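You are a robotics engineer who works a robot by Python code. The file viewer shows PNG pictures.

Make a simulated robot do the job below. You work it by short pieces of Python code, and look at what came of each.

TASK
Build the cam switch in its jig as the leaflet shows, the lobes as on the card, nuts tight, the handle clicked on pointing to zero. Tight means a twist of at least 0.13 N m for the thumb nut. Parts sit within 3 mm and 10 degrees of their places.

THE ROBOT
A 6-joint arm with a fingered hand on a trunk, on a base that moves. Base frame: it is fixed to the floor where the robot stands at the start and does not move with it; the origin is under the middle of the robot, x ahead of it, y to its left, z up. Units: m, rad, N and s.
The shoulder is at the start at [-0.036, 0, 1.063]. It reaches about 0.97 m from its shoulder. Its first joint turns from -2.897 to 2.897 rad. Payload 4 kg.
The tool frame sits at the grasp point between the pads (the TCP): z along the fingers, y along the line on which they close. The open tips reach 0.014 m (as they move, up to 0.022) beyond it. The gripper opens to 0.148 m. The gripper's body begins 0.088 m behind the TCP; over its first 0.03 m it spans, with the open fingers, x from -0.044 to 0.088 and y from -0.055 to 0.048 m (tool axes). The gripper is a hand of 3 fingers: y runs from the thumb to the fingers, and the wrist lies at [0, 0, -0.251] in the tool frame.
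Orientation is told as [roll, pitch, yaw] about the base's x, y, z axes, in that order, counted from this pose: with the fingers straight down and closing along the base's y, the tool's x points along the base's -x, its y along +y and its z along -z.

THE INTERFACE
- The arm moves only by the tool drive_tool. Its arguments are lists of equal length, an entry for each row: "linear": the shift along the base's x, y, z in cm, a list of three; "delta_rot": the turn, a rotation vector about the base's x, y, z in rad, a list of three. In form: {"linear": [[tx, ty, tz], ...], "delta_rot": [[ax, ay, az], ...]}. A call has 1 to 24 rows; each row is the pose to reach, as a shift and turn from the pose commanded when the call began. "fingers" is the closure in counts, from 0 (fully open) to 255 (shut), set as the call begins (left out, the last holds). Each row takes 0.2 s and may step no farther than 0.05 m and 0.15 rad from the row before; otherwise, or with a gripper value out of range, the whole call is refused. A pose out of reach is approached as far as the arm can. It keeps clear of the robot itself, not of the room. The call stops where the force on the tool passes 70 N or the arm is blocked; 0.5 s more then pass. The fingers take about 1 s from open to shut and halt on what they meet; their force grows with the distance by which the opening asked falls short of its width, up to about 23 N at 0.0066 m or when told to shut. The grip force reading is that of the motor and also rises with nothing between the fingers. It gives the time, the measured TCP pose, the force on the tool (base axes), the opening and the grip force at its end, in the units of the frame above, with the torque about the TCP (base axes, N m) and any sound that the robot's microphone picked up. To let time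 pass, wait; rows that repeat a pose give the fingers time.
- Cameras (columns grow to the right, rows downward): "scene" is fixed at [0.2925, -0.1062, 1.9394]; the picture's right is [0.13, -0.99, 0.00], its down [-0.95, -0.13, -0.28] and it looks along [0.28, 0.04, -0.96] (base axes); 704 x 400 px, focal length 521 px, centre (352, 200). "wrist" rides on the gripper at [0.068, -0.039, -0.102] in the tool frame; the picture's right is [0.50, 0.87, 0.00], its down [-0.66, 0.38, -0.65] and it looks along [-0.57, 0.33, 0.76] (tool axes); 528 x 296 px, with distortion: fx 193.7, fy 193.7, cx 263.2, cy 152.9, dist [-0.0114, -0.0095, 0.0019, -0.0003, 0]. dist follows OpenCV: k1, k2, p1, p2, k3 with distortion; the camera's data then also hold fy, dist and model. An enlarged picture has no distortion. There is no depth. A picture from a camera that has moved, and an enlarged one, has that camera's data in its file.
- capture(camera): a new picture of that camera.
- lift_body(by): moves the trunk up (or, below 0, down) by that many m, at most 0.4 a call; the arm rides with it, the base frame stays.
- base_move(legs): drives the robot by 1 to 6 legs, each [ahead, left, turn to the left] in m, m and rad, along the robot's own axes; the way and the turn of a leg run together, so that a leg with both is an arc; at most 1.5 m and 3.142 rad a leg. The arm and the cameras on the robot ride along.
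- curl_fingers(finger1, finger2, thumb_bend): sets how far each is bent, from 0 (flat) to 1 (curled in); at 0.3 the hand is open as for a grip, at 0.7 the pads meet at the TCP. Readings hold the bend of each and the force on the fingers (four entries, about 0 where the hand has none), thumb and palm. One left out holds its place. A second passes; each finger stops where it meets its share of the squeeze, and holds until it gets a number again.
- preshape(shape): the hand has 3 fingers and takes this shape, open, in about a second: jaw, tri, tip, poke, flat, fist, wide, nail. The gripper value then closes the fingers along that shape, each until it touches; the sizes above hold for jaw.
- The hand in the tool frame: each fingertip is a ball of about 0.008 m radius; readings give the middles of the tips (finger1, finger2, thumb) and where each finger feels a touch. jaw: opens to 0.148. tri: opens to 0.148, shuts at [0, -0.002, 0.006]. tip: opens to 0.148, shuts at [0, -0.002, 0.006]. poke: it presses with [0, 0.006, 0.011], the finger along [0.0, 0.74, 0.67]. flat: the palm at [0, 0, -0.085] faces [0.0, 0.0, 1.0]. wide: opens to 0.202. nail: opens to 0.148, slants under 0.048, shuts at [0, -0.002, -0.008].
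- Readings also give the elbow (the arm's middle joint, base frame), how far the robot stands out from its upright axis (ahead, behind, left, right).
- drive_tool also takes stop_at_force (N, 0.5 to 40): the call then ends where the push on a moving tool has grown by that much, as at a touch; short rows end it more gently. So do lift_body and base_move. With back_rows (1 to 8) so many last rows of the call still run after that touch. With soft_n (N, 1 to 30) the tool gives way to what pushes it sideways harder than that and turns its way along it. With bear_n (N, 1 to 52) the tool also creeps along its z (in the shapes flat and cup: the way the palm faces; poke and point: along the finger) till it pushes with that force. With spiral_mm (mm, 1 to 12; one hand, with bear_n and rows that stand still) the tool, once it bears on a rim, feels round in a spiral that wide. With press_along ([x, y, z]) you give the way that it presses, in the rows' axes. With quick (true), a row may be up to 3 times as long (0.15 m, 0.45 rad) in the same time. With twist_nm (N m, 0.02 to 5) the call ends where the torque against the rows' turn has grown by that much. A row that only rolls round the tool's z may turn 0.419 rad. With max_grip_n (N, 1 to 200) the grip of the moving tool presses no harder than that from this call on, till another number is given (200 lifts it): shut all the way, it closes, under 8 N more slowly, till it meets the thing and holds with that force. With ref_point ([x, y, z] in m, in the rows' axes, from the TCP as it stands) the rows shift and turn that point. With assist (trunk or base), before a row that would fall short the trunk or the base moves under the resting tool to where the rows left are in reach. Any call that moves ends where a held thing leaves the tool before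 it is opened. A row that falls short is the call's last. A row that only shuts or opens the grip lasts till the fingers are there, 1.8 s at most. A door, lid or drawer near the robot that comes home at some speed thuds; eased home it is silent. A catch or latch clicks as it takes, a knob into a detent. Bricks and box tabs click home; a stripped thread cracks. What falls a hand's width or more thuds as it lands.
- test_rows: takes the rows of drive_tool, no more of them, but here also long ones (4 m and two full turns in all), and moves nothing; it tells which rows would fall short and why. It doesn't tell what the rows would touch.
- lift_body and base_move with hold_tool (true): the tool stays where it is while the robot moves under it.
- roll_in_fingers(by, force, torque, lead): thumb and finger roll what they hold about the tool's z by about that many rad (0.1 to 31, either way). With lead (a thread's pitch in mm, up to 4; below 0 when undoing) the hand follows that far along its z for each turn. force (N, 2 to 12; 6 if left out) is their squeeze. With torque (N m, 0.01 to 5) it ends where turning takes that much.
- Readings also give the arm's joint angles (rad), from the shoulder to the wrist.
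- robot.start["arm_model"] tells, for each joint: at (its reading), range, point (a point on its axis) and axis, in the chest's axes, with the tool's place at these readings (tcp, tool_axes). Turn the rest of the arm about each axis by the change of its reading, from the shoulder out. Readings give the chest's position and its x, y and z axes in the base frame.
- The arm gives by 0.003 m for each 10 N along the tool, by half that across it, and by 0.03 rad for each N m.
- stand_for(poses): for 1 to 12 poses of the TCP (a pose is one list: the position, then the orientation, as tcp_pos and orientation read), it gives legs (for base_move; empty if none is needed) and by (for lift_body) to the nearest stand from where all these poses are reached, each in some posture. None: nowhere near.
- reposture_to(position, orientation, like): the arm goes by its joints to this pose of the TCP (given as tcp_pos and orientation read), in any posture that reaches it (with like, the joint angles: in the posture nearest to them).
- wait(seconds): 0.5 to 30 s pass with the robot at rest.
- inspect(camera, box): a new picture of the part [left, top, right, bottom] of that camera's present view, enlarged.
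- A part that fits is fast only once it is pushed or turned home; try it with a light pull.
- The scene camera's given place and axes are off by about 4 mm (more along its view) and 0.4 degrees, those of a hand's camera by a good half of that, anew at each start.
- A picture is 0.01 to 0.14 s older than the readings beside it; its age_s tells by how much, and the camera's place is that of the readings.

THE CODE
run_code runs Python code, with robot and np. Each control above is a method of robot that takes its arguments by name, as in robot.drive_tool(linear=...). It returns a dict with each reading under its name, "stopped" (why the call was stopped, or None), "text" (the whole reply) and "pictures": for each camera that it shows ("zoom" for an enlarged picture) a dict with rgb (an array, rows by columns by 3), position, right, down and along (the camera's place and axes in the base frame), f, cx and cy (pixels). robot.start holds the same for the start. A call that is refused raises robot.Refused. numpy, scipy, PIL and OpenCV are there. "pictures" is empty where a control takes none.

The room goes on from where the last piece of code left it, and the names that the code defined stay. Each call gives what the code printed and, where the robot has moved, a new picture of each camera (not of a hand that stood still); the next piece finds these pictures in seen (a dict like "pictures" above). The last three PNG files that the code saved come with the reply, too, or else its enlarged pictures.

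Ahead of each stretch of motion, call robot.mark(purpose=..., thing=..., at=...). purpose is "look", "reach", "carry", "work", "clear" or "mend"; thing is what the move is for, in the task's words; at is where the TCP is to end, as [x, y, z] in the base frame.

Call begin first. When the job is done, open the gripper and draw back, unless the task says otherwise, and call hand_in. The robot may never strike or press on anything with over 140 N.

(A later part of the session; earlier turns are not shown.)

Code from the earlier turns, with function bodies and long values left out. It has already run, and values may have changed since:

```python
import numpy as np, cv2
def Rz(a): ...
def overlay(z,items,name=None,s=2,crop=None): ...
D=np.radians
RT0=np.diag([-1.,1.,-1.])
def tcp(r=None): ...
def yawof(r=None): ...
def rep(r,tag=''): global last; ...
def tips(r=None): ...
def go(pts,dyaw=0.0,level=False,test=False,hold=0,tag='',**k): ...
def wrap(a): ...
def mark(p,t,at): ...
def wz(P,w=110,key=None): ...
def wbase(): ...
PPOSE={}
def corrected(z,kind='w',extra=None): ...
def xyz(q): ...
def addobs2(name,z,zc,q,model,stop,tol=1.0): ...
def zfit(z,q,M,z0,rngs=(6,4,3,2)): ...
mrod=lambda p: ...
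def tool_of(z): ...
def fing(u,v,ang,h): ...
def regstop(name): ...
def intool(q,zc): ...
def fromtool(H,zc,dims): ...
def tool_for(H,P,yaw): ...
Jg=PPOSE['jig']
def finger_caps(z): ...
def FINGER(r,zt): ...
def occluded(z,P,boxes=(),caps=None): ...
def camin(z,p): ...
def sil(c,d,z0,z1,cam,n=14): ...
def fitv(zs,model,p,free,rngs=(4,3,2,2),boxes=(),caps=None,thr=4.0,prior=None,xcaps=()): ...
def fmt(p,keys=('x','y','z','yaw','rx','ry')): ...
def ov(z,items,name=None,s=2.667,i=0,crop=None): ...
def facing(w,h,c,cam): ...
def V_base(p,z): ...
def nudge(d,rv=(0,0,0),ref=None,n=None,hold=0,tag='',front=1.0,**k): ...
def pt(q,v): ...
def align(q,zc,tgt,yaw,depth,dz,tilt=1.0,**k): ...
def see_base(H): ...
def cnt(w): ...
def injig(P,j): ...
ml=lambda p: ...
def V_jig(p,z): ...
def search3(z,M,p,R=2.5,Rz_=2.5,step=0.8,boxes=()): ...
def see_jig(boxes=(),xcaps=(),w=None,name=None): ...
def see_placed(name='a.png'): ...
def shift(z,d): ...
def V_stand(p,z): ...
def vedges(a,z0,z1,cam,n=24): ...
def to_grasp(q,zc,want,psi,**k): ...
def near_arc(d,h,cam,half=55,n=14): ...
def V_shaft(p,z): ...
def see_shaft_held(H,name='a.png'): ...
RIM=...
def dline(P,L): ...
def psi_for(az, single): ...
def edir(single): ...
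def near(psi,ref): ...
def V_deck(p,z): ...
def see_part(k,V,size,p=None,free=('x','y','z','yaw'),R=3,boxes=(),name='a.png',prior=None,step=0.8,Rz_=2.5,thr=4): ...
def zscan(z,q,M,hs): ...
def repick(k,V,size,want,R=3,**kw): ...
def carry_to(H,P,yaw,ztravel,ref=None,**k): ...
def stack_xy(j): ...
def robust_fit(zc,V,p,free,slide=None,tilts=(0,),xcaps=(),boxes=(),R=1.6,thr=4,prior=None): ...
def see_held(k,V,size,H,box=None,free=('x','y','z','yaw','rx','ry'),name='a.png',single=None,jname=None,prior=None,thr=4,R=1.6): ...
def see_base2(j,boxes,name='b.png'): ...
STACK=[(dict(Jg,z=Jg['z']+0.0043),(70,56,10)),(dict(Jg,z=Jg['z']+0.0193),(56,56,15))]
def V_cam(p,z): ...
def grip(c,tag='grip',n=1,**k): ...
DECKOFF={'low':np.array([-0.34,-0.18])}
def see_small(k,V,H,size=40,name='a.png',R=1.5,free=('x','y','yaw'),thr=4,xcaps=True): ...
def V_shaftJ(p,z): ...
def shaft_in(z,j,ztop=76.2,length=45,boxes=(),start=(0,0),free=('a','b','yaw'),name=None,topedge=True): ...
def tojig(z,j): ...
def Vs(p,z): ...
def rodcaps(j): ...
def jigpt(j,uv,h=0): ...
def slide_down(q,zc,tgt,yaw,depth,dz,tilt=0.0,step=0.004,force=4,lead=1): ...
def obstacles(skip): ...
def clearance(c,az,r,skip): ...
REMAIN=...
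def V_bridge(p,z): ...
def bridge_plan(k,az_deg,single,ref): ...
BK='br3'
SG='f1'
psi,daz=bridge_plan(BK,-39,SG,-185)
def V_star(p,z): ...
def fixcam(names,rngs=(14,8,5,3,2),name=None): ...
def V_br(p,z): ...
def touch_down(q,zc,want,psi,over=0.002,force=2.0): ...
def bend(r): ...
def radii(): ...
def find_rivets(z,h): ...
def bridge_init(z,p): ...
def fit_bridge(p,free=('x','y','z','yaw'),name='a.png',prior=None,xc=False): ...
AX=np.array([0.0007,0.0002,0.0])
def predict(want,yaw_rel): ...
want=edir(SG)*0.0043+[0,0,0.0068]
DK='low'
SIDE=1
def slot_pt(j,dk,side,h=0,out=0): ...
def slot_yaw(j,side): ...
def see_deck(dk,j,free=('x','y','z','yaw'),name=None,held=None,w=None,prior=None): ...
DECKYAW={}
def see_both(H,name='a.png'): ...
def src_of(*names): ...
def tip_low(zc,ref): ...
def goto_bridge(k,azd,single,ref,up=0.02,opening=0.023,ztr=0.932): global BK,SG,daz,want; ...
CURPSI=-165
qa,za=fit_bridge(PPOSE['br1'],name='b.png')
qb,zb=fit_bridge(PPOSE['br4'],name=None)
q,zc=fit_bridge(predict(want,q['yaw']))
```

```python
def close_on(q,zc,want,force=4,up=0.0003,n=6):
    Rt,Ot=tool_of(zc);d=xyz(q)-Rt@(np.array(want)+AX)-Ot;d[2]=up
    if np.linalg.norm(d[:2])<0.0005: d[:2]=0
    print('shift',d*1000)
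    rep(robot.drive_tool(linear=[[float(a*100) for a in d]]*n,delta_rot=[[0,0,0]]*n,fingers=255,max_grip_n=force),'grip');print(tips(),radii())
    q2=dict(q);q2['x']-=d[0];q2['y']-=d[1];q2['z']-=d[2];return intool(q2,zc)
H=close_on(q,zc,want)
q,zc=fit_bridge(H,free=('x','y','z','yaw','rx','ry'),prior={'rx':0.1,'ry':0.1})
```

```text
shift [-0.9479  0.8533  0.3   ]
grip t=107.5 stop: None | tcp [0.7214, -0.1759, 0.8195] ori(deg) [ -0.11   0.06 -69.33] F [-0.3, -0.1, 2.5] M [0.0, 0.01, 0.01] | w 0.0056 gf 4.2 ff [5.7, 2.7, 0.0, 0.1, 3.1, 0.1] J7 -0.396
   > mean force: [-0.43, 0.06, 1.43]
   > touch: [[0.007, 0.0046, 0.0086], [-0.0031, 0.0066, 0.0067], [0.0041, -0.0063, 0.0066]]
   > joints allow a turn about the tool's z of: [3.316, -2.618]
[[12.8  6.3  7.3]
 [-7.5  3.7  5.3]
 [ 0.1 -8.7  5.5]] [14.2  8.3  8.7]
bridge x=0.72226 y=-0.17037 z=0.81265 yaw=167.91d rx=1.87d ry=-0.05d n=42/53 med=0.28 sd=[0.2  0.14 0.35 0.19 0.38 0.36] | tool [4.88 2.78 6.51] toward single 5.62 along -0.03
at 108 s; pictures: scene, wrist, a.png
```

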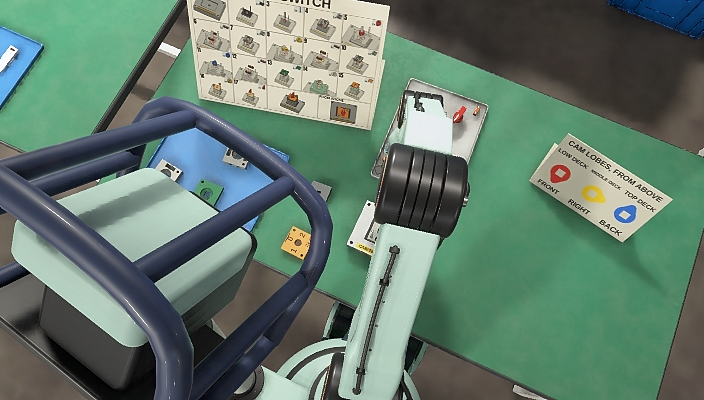

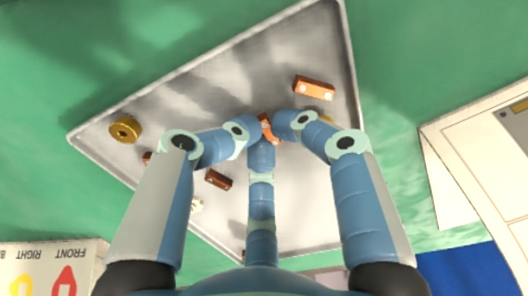

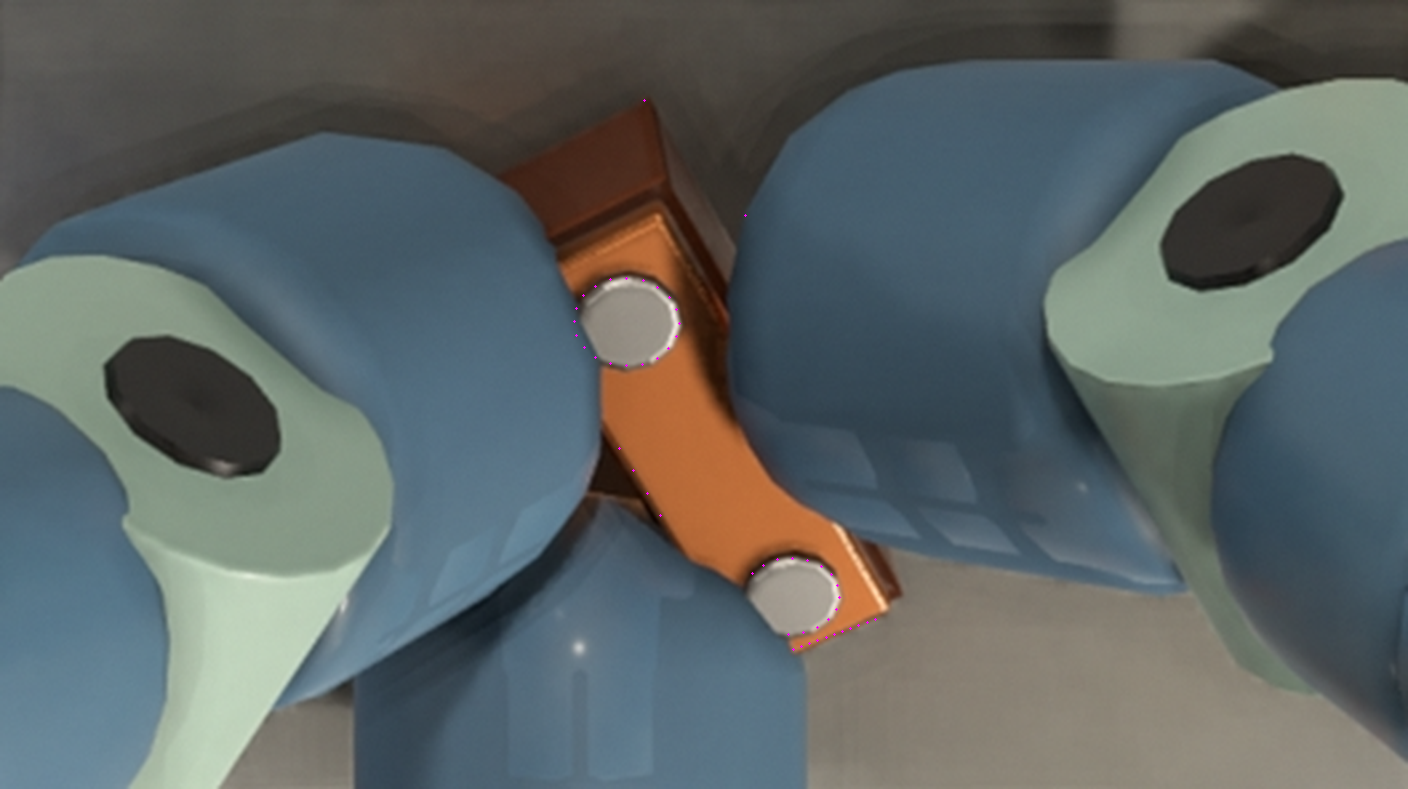

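```python
def carry_bridge(H,ref,**k):
    tg=slot_pt(Jg,DK,SIDE,9.3,1.0)
    mark('carry','contact bridge',tg+[0,0,0.006])
    Hl=H
    carry_to(Hl,[tg[0],tg[1],0.9215],slot_yaw(Jg,SIDE),0.932,rad=0.05,ref=D(ref),**k)
    q,zc=fit_bridge(H,free=('x','y','z','yaw','rx','ry'),prior={'rx':0.1,'ry':0.1})
    j,zJ=see_jig(STACK,rodcaps(Jg));print('in jig',injig(xyz(q),j),np.degrees(wrap(q['yaw']-slot_yaw(j,SIDE))));print(tips(),radii())
    qd,zd=see_deck(DK,j,name='b.png',held=(q,(24,8,9.3)))
    return q,zc,qd,j
H=intool(q,zc);DK='low';SIDE=-1
q,zc,qd,j=carry_bridge(H,13)
```

```text
to [ 0.5279 -0.1417  0.928 ] 15.958303928549505
 t=111.2 stop: None | tcp [0.5282, -0.1429, 0.9287] ori(deg) [-0.06  0.06 15.87] F [0.0, 0.1, 1.0] M [0.02, 0.03, 0.02] | w 0.0074 gf 3.9 ff [4.6, 2.8, 0.0, 0.0, 3.2, 0.0] J7 -1.784
   > touch: [[0.0076, 0.0046, 0.0064], [-0.0027, 0.002, 0.0075], [0.0032, -0.0052, 0.0061]]
   > joints allow a turn about the tool's z of: [4.712, -1.222]
bridge x=0.52573 y=-0.13999 z=0.91987 yaw=-107.52d rx=-3.92d ry=-2.18d n=50/61 med=0.27 sd=[0.08 0.09 0.19 0.23 0.26 0.27] | tool [3.97 3.24 8.06] toward single 5.06 along 0.82
jig x=0.54445 y=-0.14692 z=0.82531 yaw=-106.89d n=200/203 med=0.10 sd=[0.04 0.04 0.13 0.04]
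in jig [ -1.19 -19.93  94.55] -0.6326862179025711
[[12.7  8.3  6.8]
 [-6.5  2.4  3.4]
 [ 0.1 -8.7  5.5]] [15.1  6.8  8.7]
deck x=0.54469 y=-0.14643 z=0.84442 yaw=-106.30d n=206/208 med=0.09 sd=[0.03 0.03 0.09 0.04] in jig [-0.53  0.08 19.11] 0.59
at 111 s; pictures: scene, wrist, a.png, b.png
```

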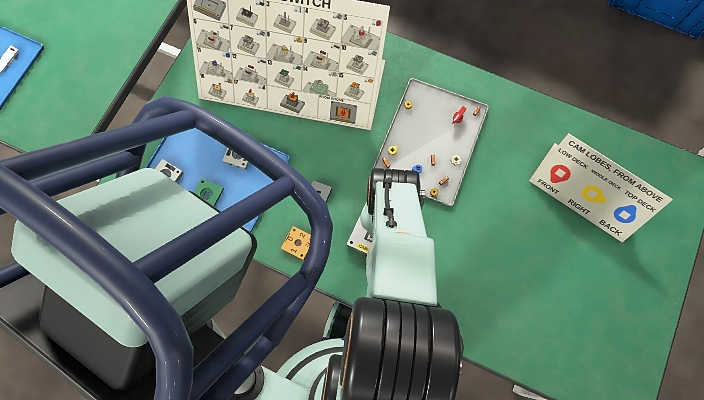

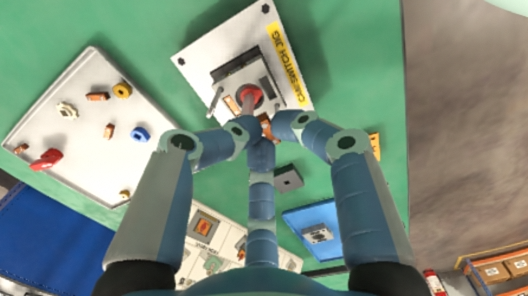

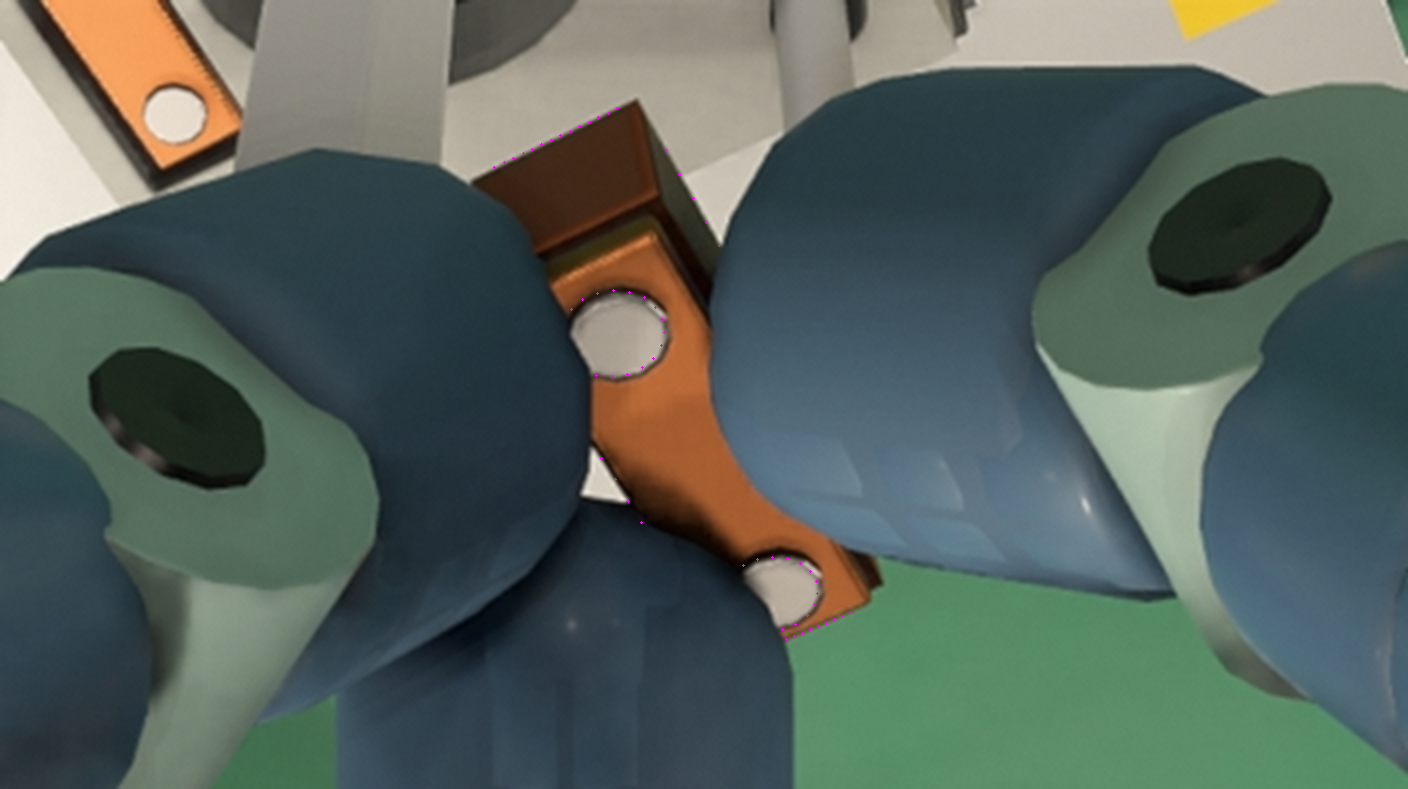

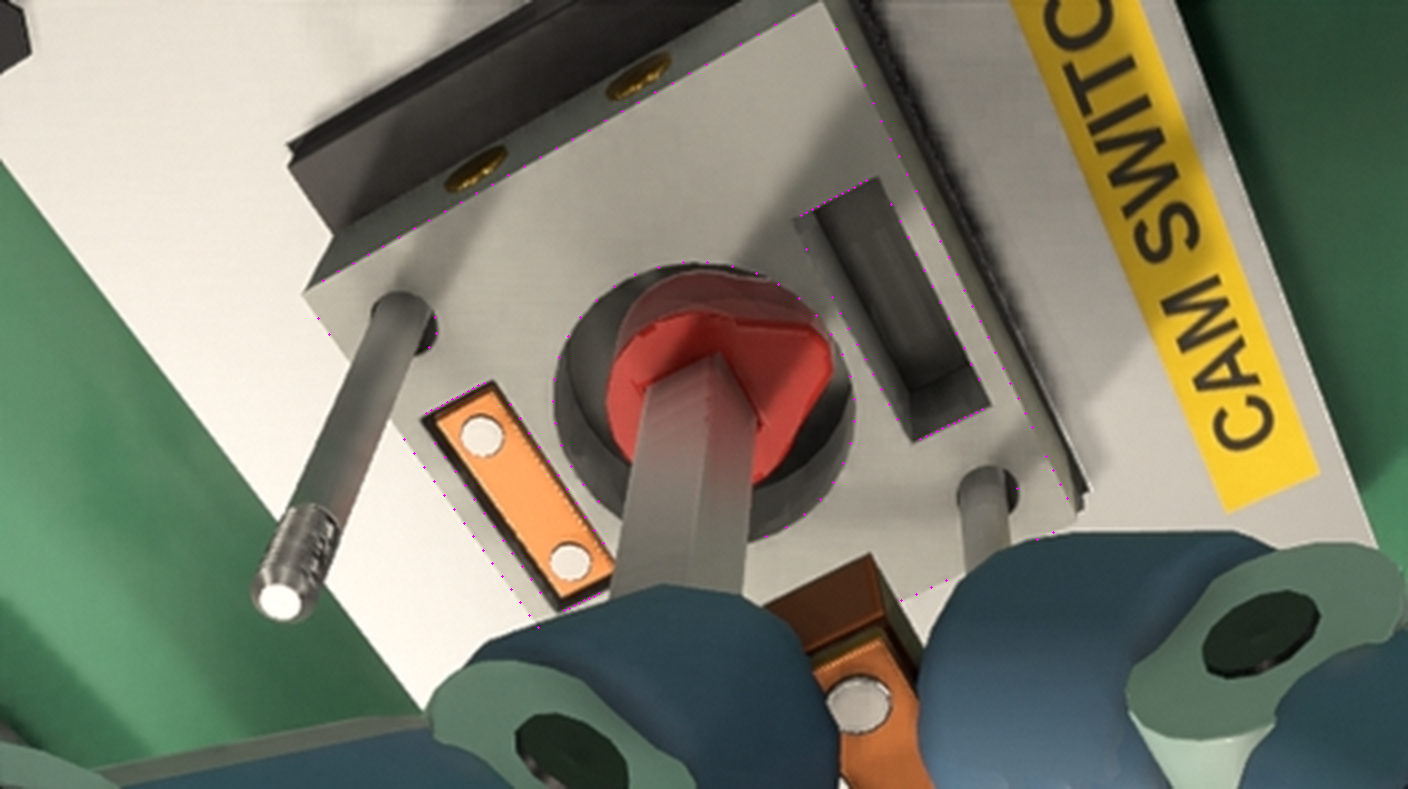

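```python
def lower_bridge(q,zc,qd,j,out=1.0,gap0=0.003):
    DECKOFF[DK]=injig(xyz(qd),j)[:2];DECKYAW[DK]=qd['yaw']-j['yaw']
    H=intool(q,zc);gap=pt(q,(0,0,-9.3))[2]-qd['z']
    align(q,zc,slot_pt(j,DK,SIDE,0,out),slot_yaw(j,SIDE)+DECKYAW[DK],9.3,-(gap-gap0),n=max(4,int(gap/0.011)+1),front=0.17,max_grip_n=3)
    return see_both(H)
q,zc,qd,j=lower_bridge(q,zc,qd,j);print('tips over deck',tip_low(zc,qd['z']))
```

```text
nudge mm [ -1.76  -0.49 -63.49] deg [3.92 2.18 1.22]
 t=113.0 stop: None | tcp [0.5251, -0.1425, 0.8634] ori(deg) [ 4.07  1.03 17.36] F [0.4, -0.4, -0.2] M [0.04, -0.02, -0.02] | w 0.0073 gf 3.1 ff [4.2, 2.3, 0.1, 0.0, 2.7, 0.0] J7 -1.988
   > touch: [[0.0081, 0.0044, 0.0078], [-0.0029, 0.0039, 0.007], [0.0031, -0.0051, 0.0064]]
   > joints allow a turn about the tool's z of: [4.887, -1.047]
bridge x=0.52048 y=-0.14058 z=0.85590 yaw=-106.37d rx=-0.34d ry=-0.14d n=51/62 med=0.27 sd=[0.08 0.11 0.19 0.21 0.24 0.34] | tool [4.23 2.89 7.81] toward single 5.11 along 0.39
jig x=0.54328 y=-0.14636 z=0.82539 yaw=-106.82d n=136/139 med=0.08 sd=[0.04 0.04 0.13 0.04]
deck x=0.54353 y=-0.14584 z=0.84421 yaw=-106.26d n=47/52 med=0.07 sd=[0.08 0.07 0.18 0.09] in jig [-0.57  0.08 18.82] 0.56
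bottom from slot (by deck) [ 1.45 -2.56  2.39] (by jig) [ 1.64 -2.54  1.81] yaw -0.12
[[12.7  6.6  6.9]
 [-8.6  2.3  3.8]
 [ 0.1 -8.7  5.5]] [14.3  8.6  8.7]
tips over deck [5.   7.44 5.11]
at 113 s; pictures: scene, wrist, a.png, b.png
```

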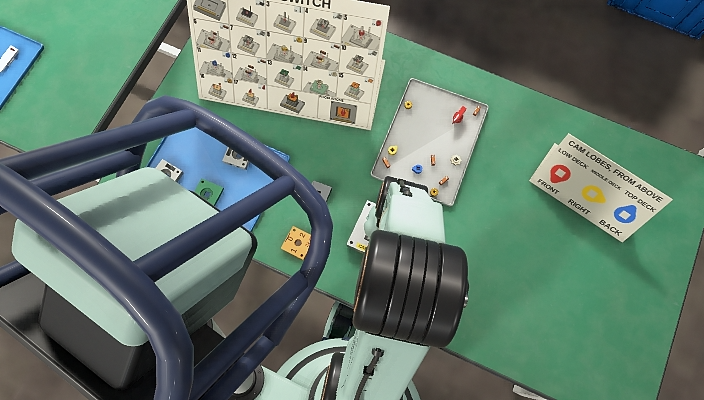

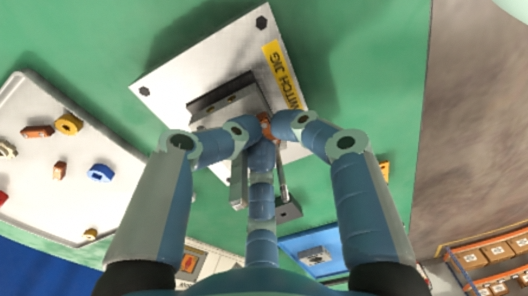

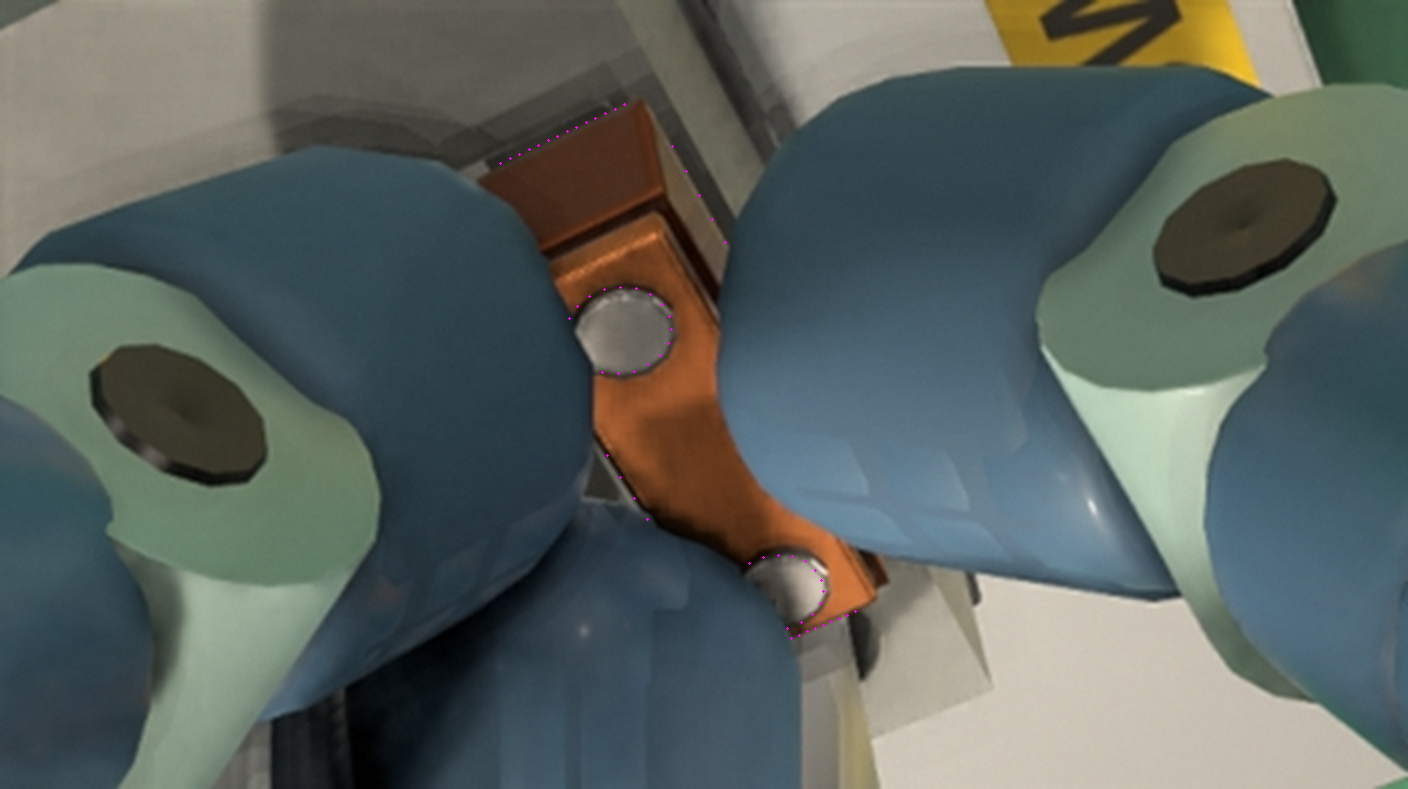

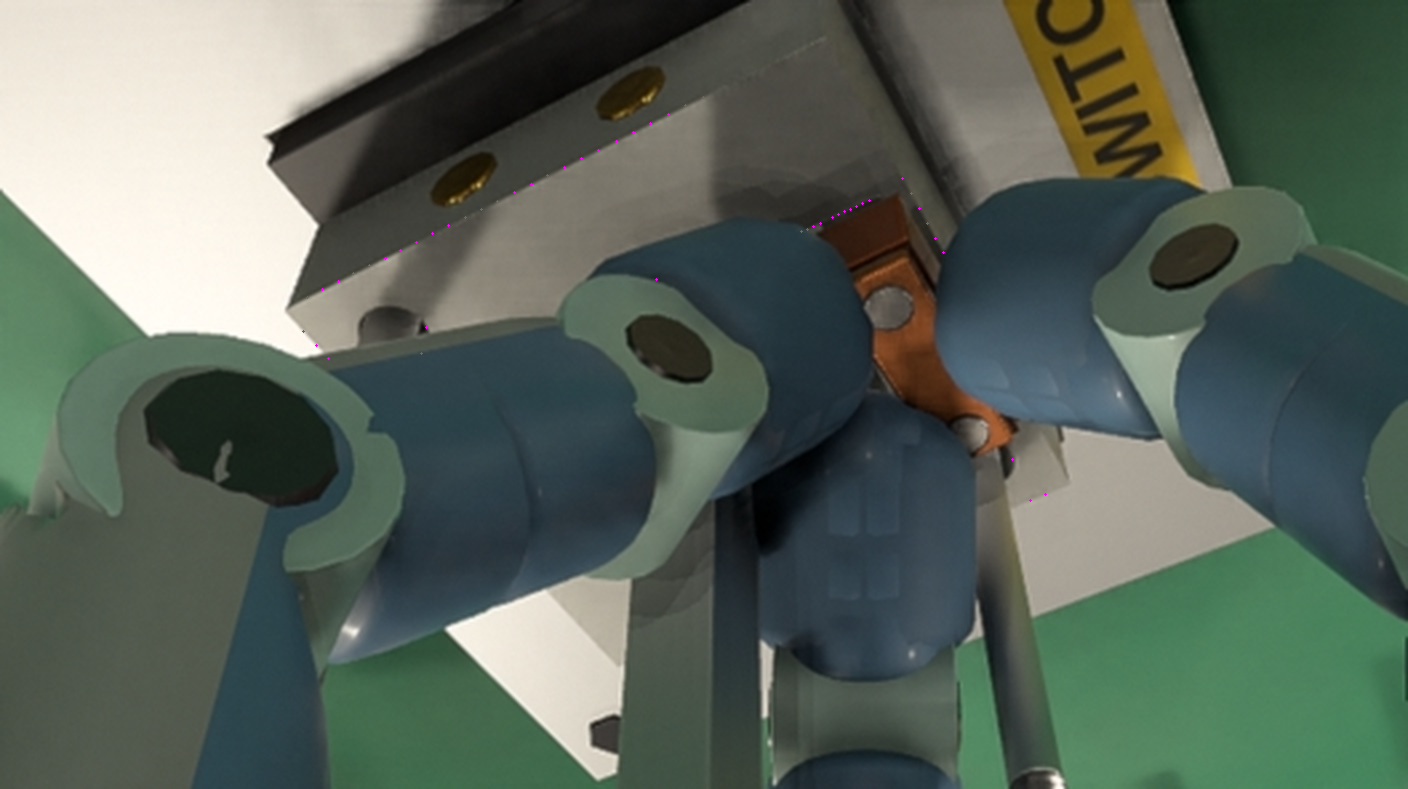

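```python
H=intool(q,zc)
align(q,zc,jigpt(qd,[0,21*SIDE]),slot_yaw(qd,SIDE),9.3,-0.0003,tilt=0,n=2)
q,zc,qd,j=see_both(H);print('tips over deck',tip_low(zc,qd['z']))
```

```text
nudge mm [ 2.86  0.69 -0.3 ] deg [0.   0.   0.12]
 t=113.8 stop: None | tcp [0.5279, -0.1407, 0.8637] ori(deg) [ 4.07  1.03 17.25] F [0.0, 0.2, -0.2] M [0.02, -0.01, 0.03] | w 0.0073 gf 3.1 ff [4.2, 2.3, 0.1, 0.0, 2.7, 0.0] J7 -1.979
   > touch: [[0.0078, 0.0038, 0.0076], [-0.0033, 0.0038, 0.0067], [0.0029, -0.0065, 0.0061]]
   > joints allow a turn about the tool's z of: [4.887, -1.047]
bridge x=0.52372 y=-0.14087 z=0.85657 yaw=-105.52d rx=-0.38d ry=-0.47d n=51/61 med=0.25 sd=[0.08 0.11 0.19 0.21 0.26 0.28] | tool [4.3  3.02 7.97] toward single 5.24 along 0.47
jig x=0.54405 y=-0.14818 z=0.82614 yaw=-106.86d n=141/143 med=0.07 sd=[0.04 0.03 0.12 0.04]
deck x=0.54433 y=-0.14771 z=0.84504 yaw=-106.27d n=46/50 med=0.05 sd=[0.09 0.07 0.18 0.08] in jig [-0.54  0.14 18.89] 0.59
bottom from slot (by deck) [-0.75 -0.61  2.23] (by jig) [-0.53 -0.56  1.73] yaw 0.75
[[12.7  6.6  6.9]
 [-8.6  2.3  3.8]
 [ 0.1 -8.7  5.5]] [14.3  8.6  8.7]
tips over deck [5.   7.42 5.1 ]
at 114 s; pictures: scene, wrist, a.png, b.png
```

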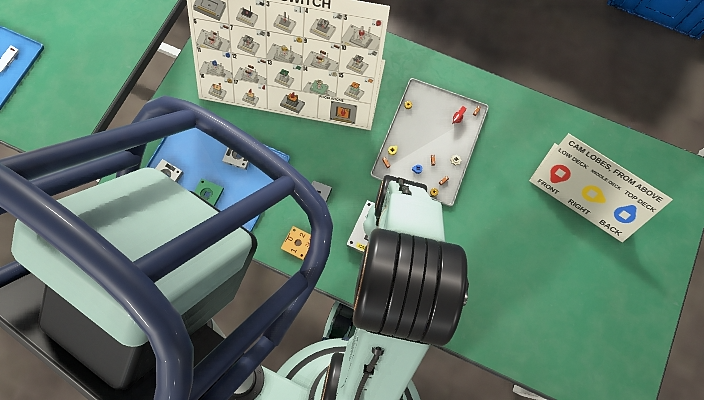

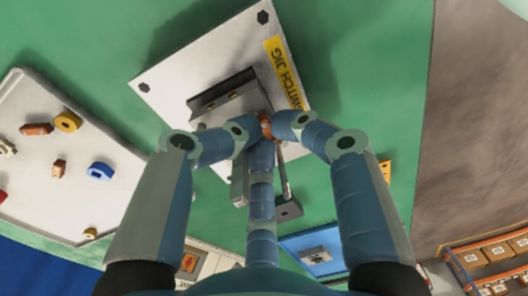

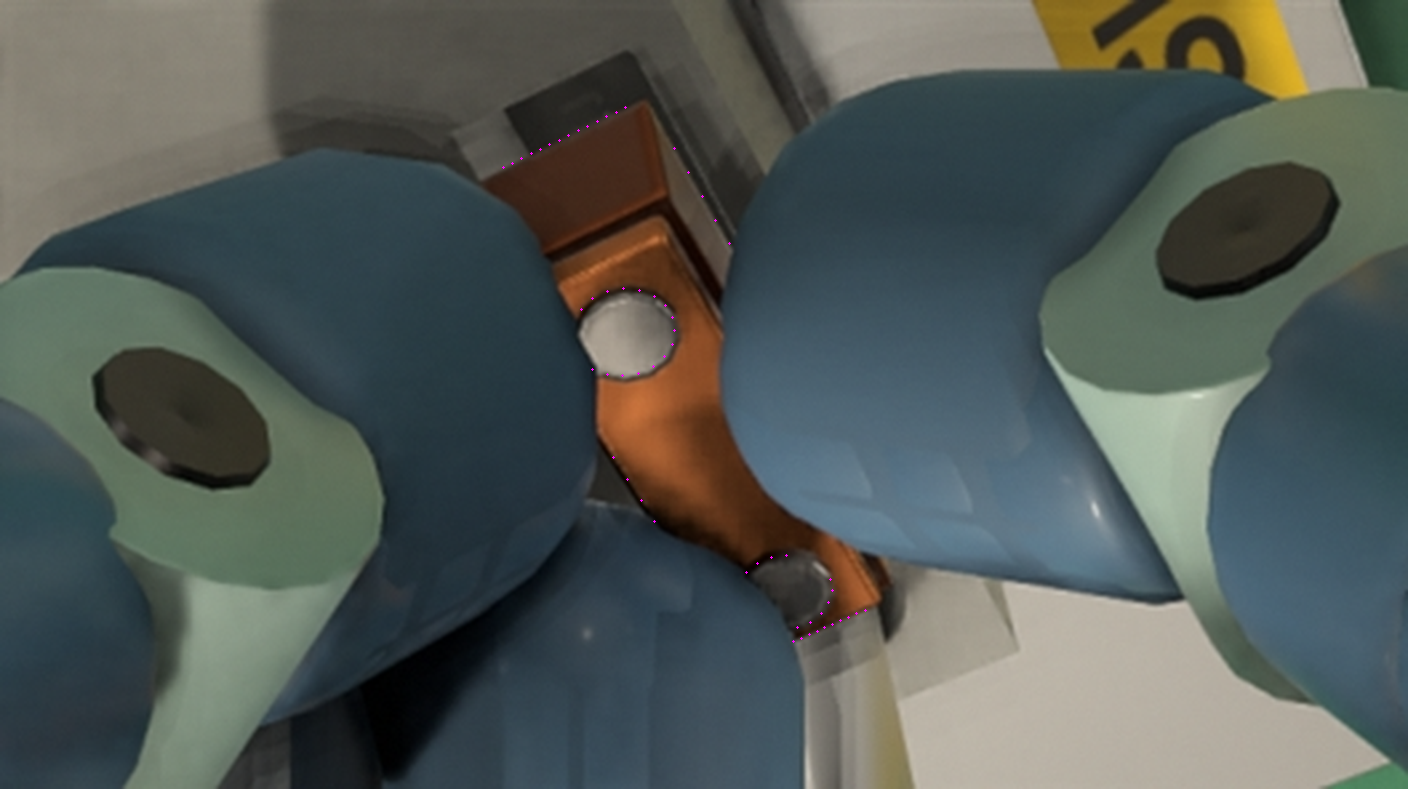

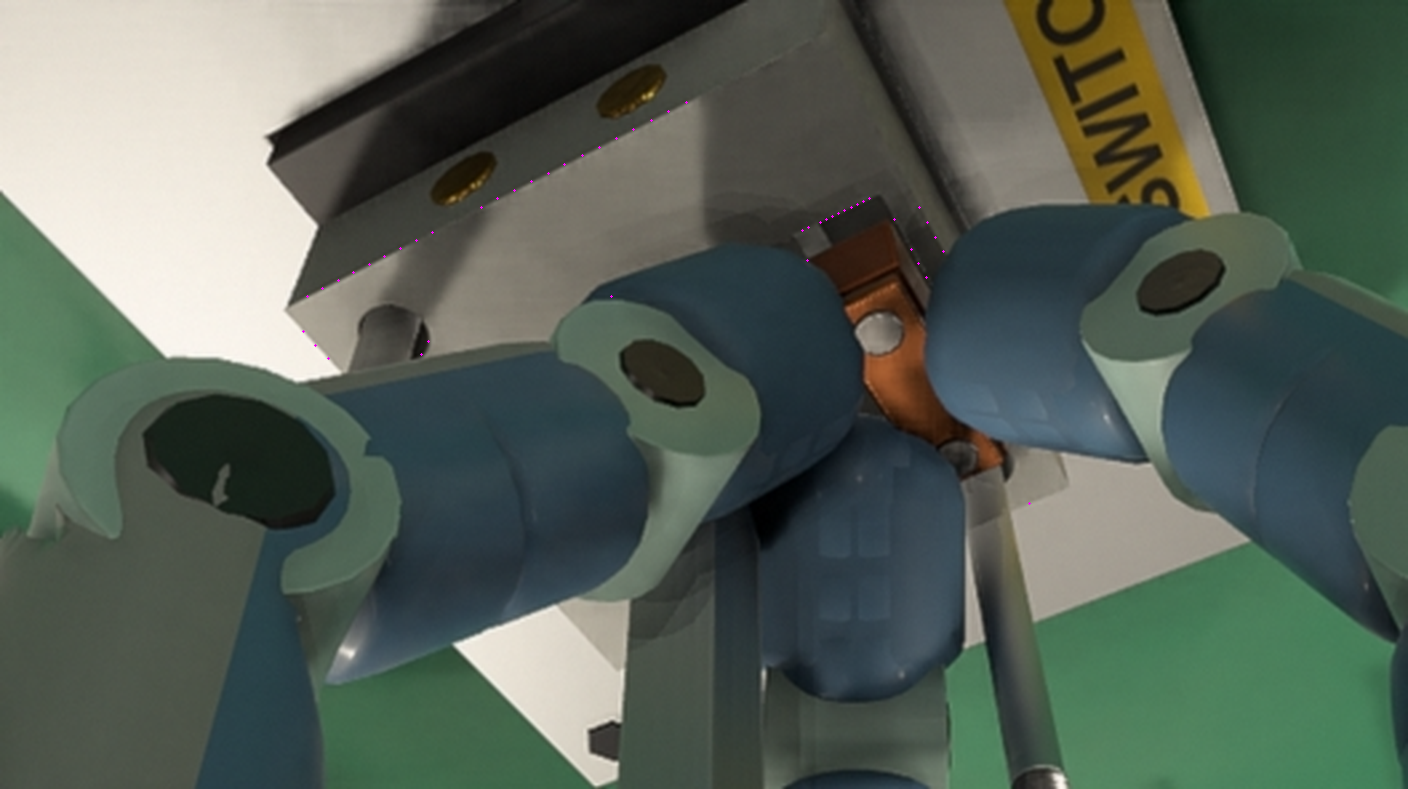

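```python
H=intool(q,zc)
slide_down(q,zc,jigpt(qd,[-0.25,21*SIDE-0.05]),slot_yaw(qd,SIDE)+D(0.4),9.3,-0.0045,step=0.0015,force=2.5,lead=1)
q,zc,qd,j=see_both(H);H=intool(q,zc);print('tips over deck',tip_low(zc,qd['z']))
```

```text
side mm [ 0.38 -0.67  0.  ] deg [ 0.    0.   -0.35]
 t=115.4 stop: stopped in row 4: the force on the tool changed by as much as was asked; the commanded pose now lies on the row's line, as far along as the tool got | tcp [0.528, -0.1421, 0.8603] ori(deg) [ 4.07  1.03 17.36] F [-0.1, -0.4, 0.7] M [0.01, 0.04, -0.02] | w 0.0067 gf 3.1 ff [3.7, 2.0, 0.0, 0.1, 3.4, 0.0] J7 -1.984
   > touch: [[0.0072, 0.0045, 0.0075], [-0.0028, 0.004, 0.0064], [0.0022, -0.0061, 0.0078]]
   > joints allow a turn about the tool's z of: [4.887, -1.047]
   > stopped in row 4: the force on the tool changed by as much as was asked; the commanded pose now lies on the row's line, as far along as the tool got
bridge x=0.52369 y=-0.13965 z=0.85202 yaw=-105.86d rx=-2.10d ry=0.25d n=47/58 med=0.25 sd=[0.08 0.11 0.2  0.25 0.24 0.34] | tool [4.11 3.25 8.29] toward single 5.18 along 0.76
jig x=0.54280 y=-0.14663 z=0.82612 yaw=-106.82d n=138/140 med=0.08 sd=[0.04 0.03 0.12 0.04]
deck x=0.54322 y=-0.14627 z=0.84508 yaw=-106.20d n=40/47 med=0.12 sd=[0.11 0.07 0.19 0.1 ] in jig [-0.47  0.3  18.96] 0.62
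bottom from slot (by deck) [-0.57  0.45 -2.36] (by jig) [-0.28  0.67 -2.79] yaw 0.34
[[12.7  6.6  6.9]
 [-8.3  3.4  5.4]
 [ 0.1 -8.7  5.5]] [14.3  8.9  8.7]
tips over deck [0.72 1.61 0.81]
at 115 s; pictures: scene, wrist, a.png, b.png
```

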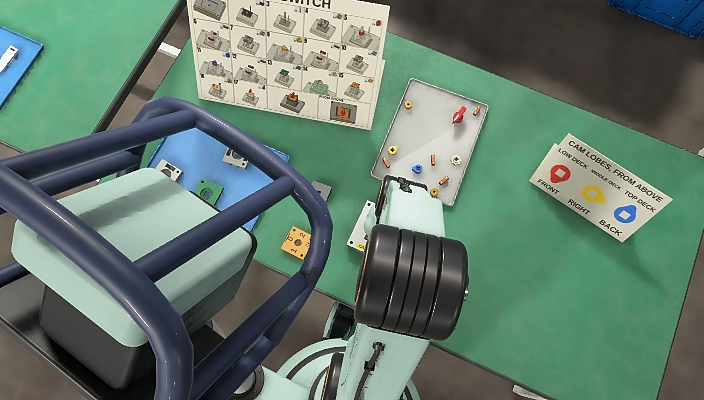

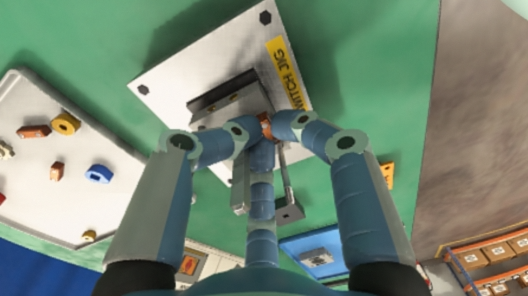

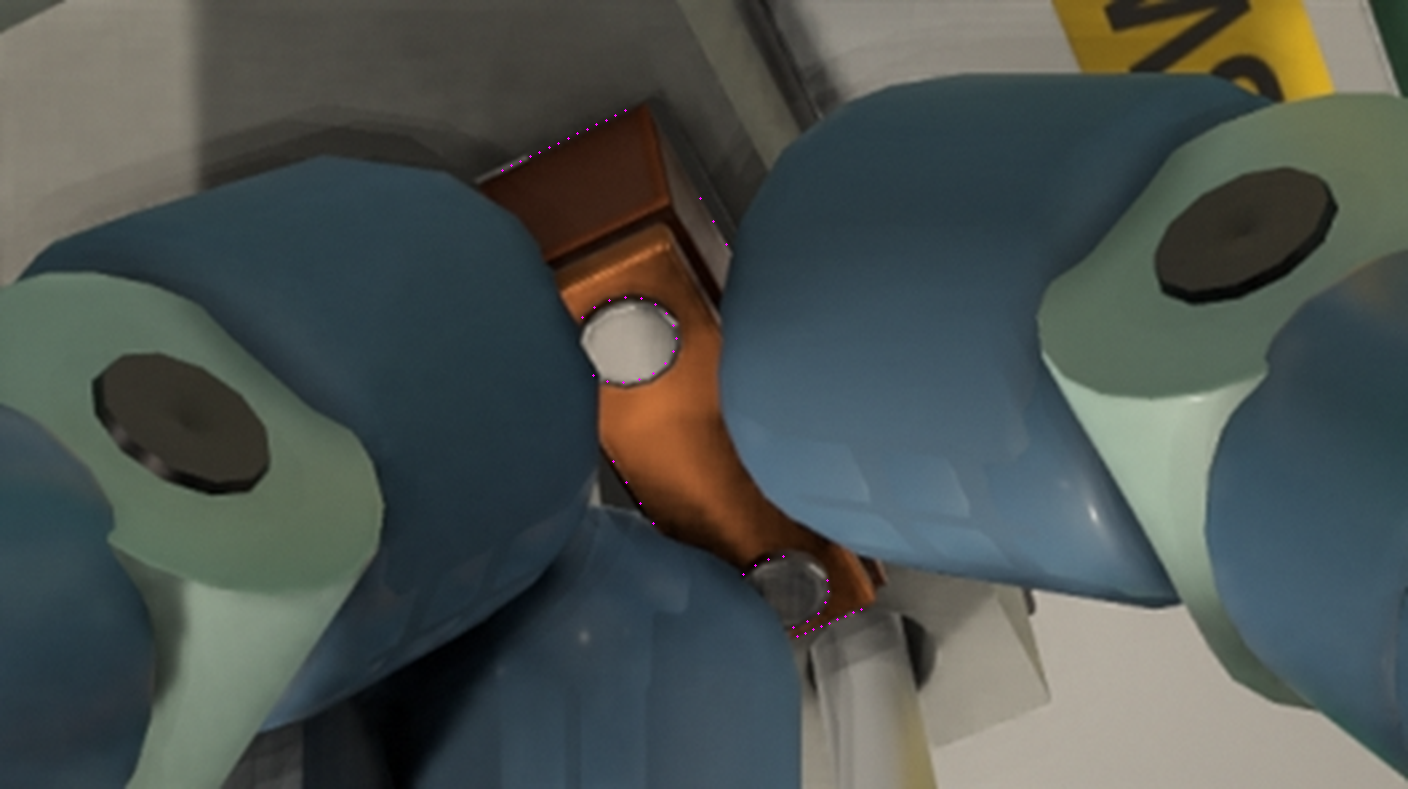

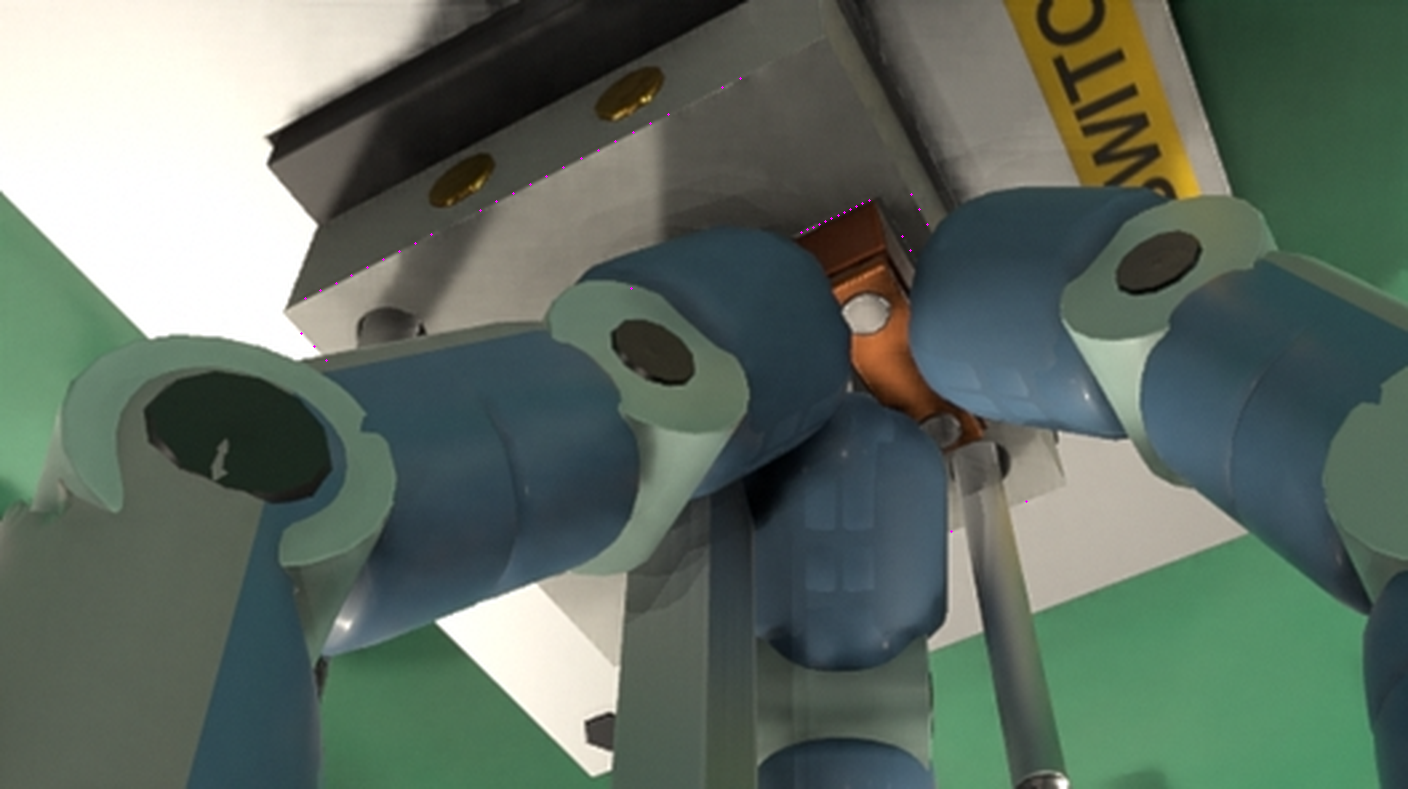

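```python
def drop_bridge(q):
    mark('clear','contact bridge',tcp()+[0,0,0.065])
    rep(robot.drive_tool(linear=[[0,0,0],[0,0,0.08]],delta_rot=[[0,0,0]]*2,fingers=cnt(0.018)),'open');print(tips(),radii())
    zc=corrected(wz(pt(q,(0,0,-5)),88));overlay(zc,[],'a.png',s=2)
    if BK in REMAIN: REMAIN.remove(BK)
drop_bridge(q)
```

```text
open t=116.9 stop: None | tcp [0.5286, -0.143, 0.8598] ori(deg) [ 4.07  1.03 17.36] F [0.0, -0.5, -0.3] M [0.03, 0.01, 0.03] | w 0.0172 gf 0.1 ff [0.0, 0.0, 0.1, 0.1, 0.2, 0.0] J7 -1.988
   > joints allow a turn about the tool's z of: [4.887, -1.047]
[[ 15.6   9.9   6.7]
 [-13.2   6.2   4.3]
 [ -1.2 -15.7   6.8]] [18.5 14.5 15.7]
at 117 s; pictures: scene, wrist, a.png
```

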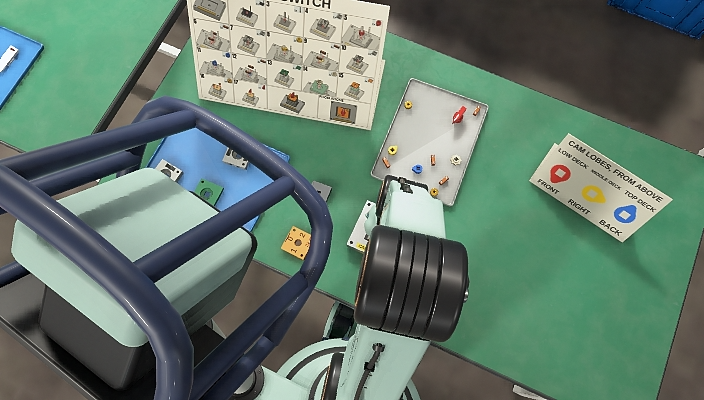

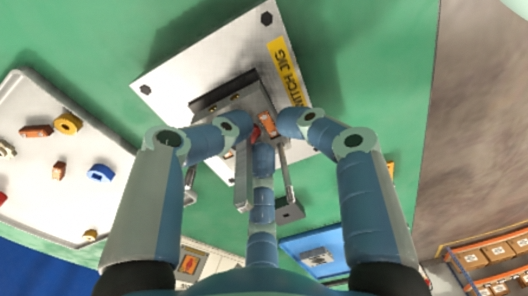

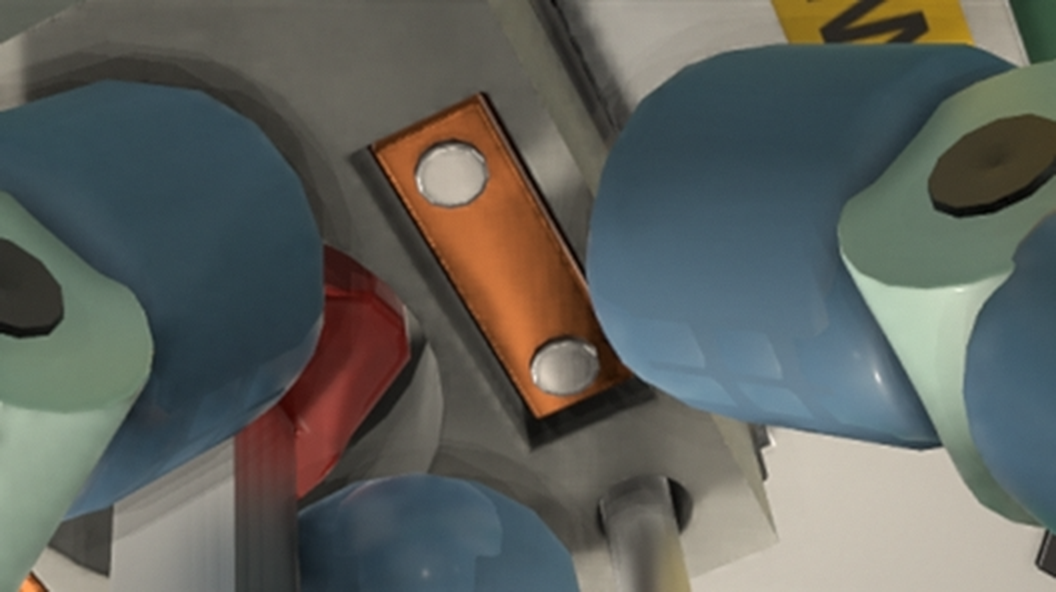

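```python
KD='deckA';SD='f2';q=PPOSE[KD];AZD=np.pi/2
psi=near(psi_for(q['yaw']+AZD,SD),D(-50));want=-edir(SD)*0.0045+[0,0,0.002]
T=xyz(q)-Rz(psi)@RT0@(want+AX);print(T,np.degrees(psi))
for a in (0,120,240):
    e=q['yaw']+AZD+D(a);P=T+0.0465*np.array([np.cos(e),np.sin(e),0]);print({n:round(dline(P,L),1) for n,L in RIM.items()},{k:round(np.linalg.norm((P-xyz(PPOSE[k]))[:2])*1000) for k in('green','deckB')})
mark('reach','middle deck',T)
p0=tcp();go([[p0[0],p0[1],0.945],[T[0],T[1],0.93],T+[0,0,0.035]],dyaw=psi-yawof(),level=True,fingers=cnt(0.077),rad=0.035,yspan=(0.18,0.85))
q,zc=see_part(KD,V_deck,75)
```

```text
[0.6178 0.3601 0.8199] -53.45521060493069
{'right': np.float64(229.5), 'front': np.float64(87.1), 'back': np.float64(110.4), 'left': np.float64(56.9)} {'green': 111, 'deckB': 136}
{'right': np.float64(276.7), 'front': np.float64(22.6), 'back': np.float64(175.3), 'left': np.float64(8.4)} {'green': 148, 'deckB': 212}
{'right': np.float64(196.6), 'front': np.float64(13.1), 'back': np.float64(184.2), 'left': np.float64(88.4)} {'green': 71, 'deckB': 164}
 t=121.1 stop: None | tcp [0.6178, 0.3611, 0.8559] ori(deg) [  0.    -0.23 -53.8 ] F [-0.3, -0.9, 0.7] M [0.04, 0.01, 0.0] | w 0.0774 gf 0.1 ff [0.0, 0.1, 0.0, 0.1, 0.1, 0.1] J7 0.382
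   > joints allow a turn about the tool's z of: [2.618, -3.316]
deckA x=0.61332 y=0.36336 z=0.81984 yaw=-113.42d n=280/280 med=0.13 sd=[0.03 0.02 0.06 0.04] | d [-0.05  0.78  1.98] tool [ 4.44 -3.32 37.85]
at 121 s; pictures: scene, wrist, a.png
```

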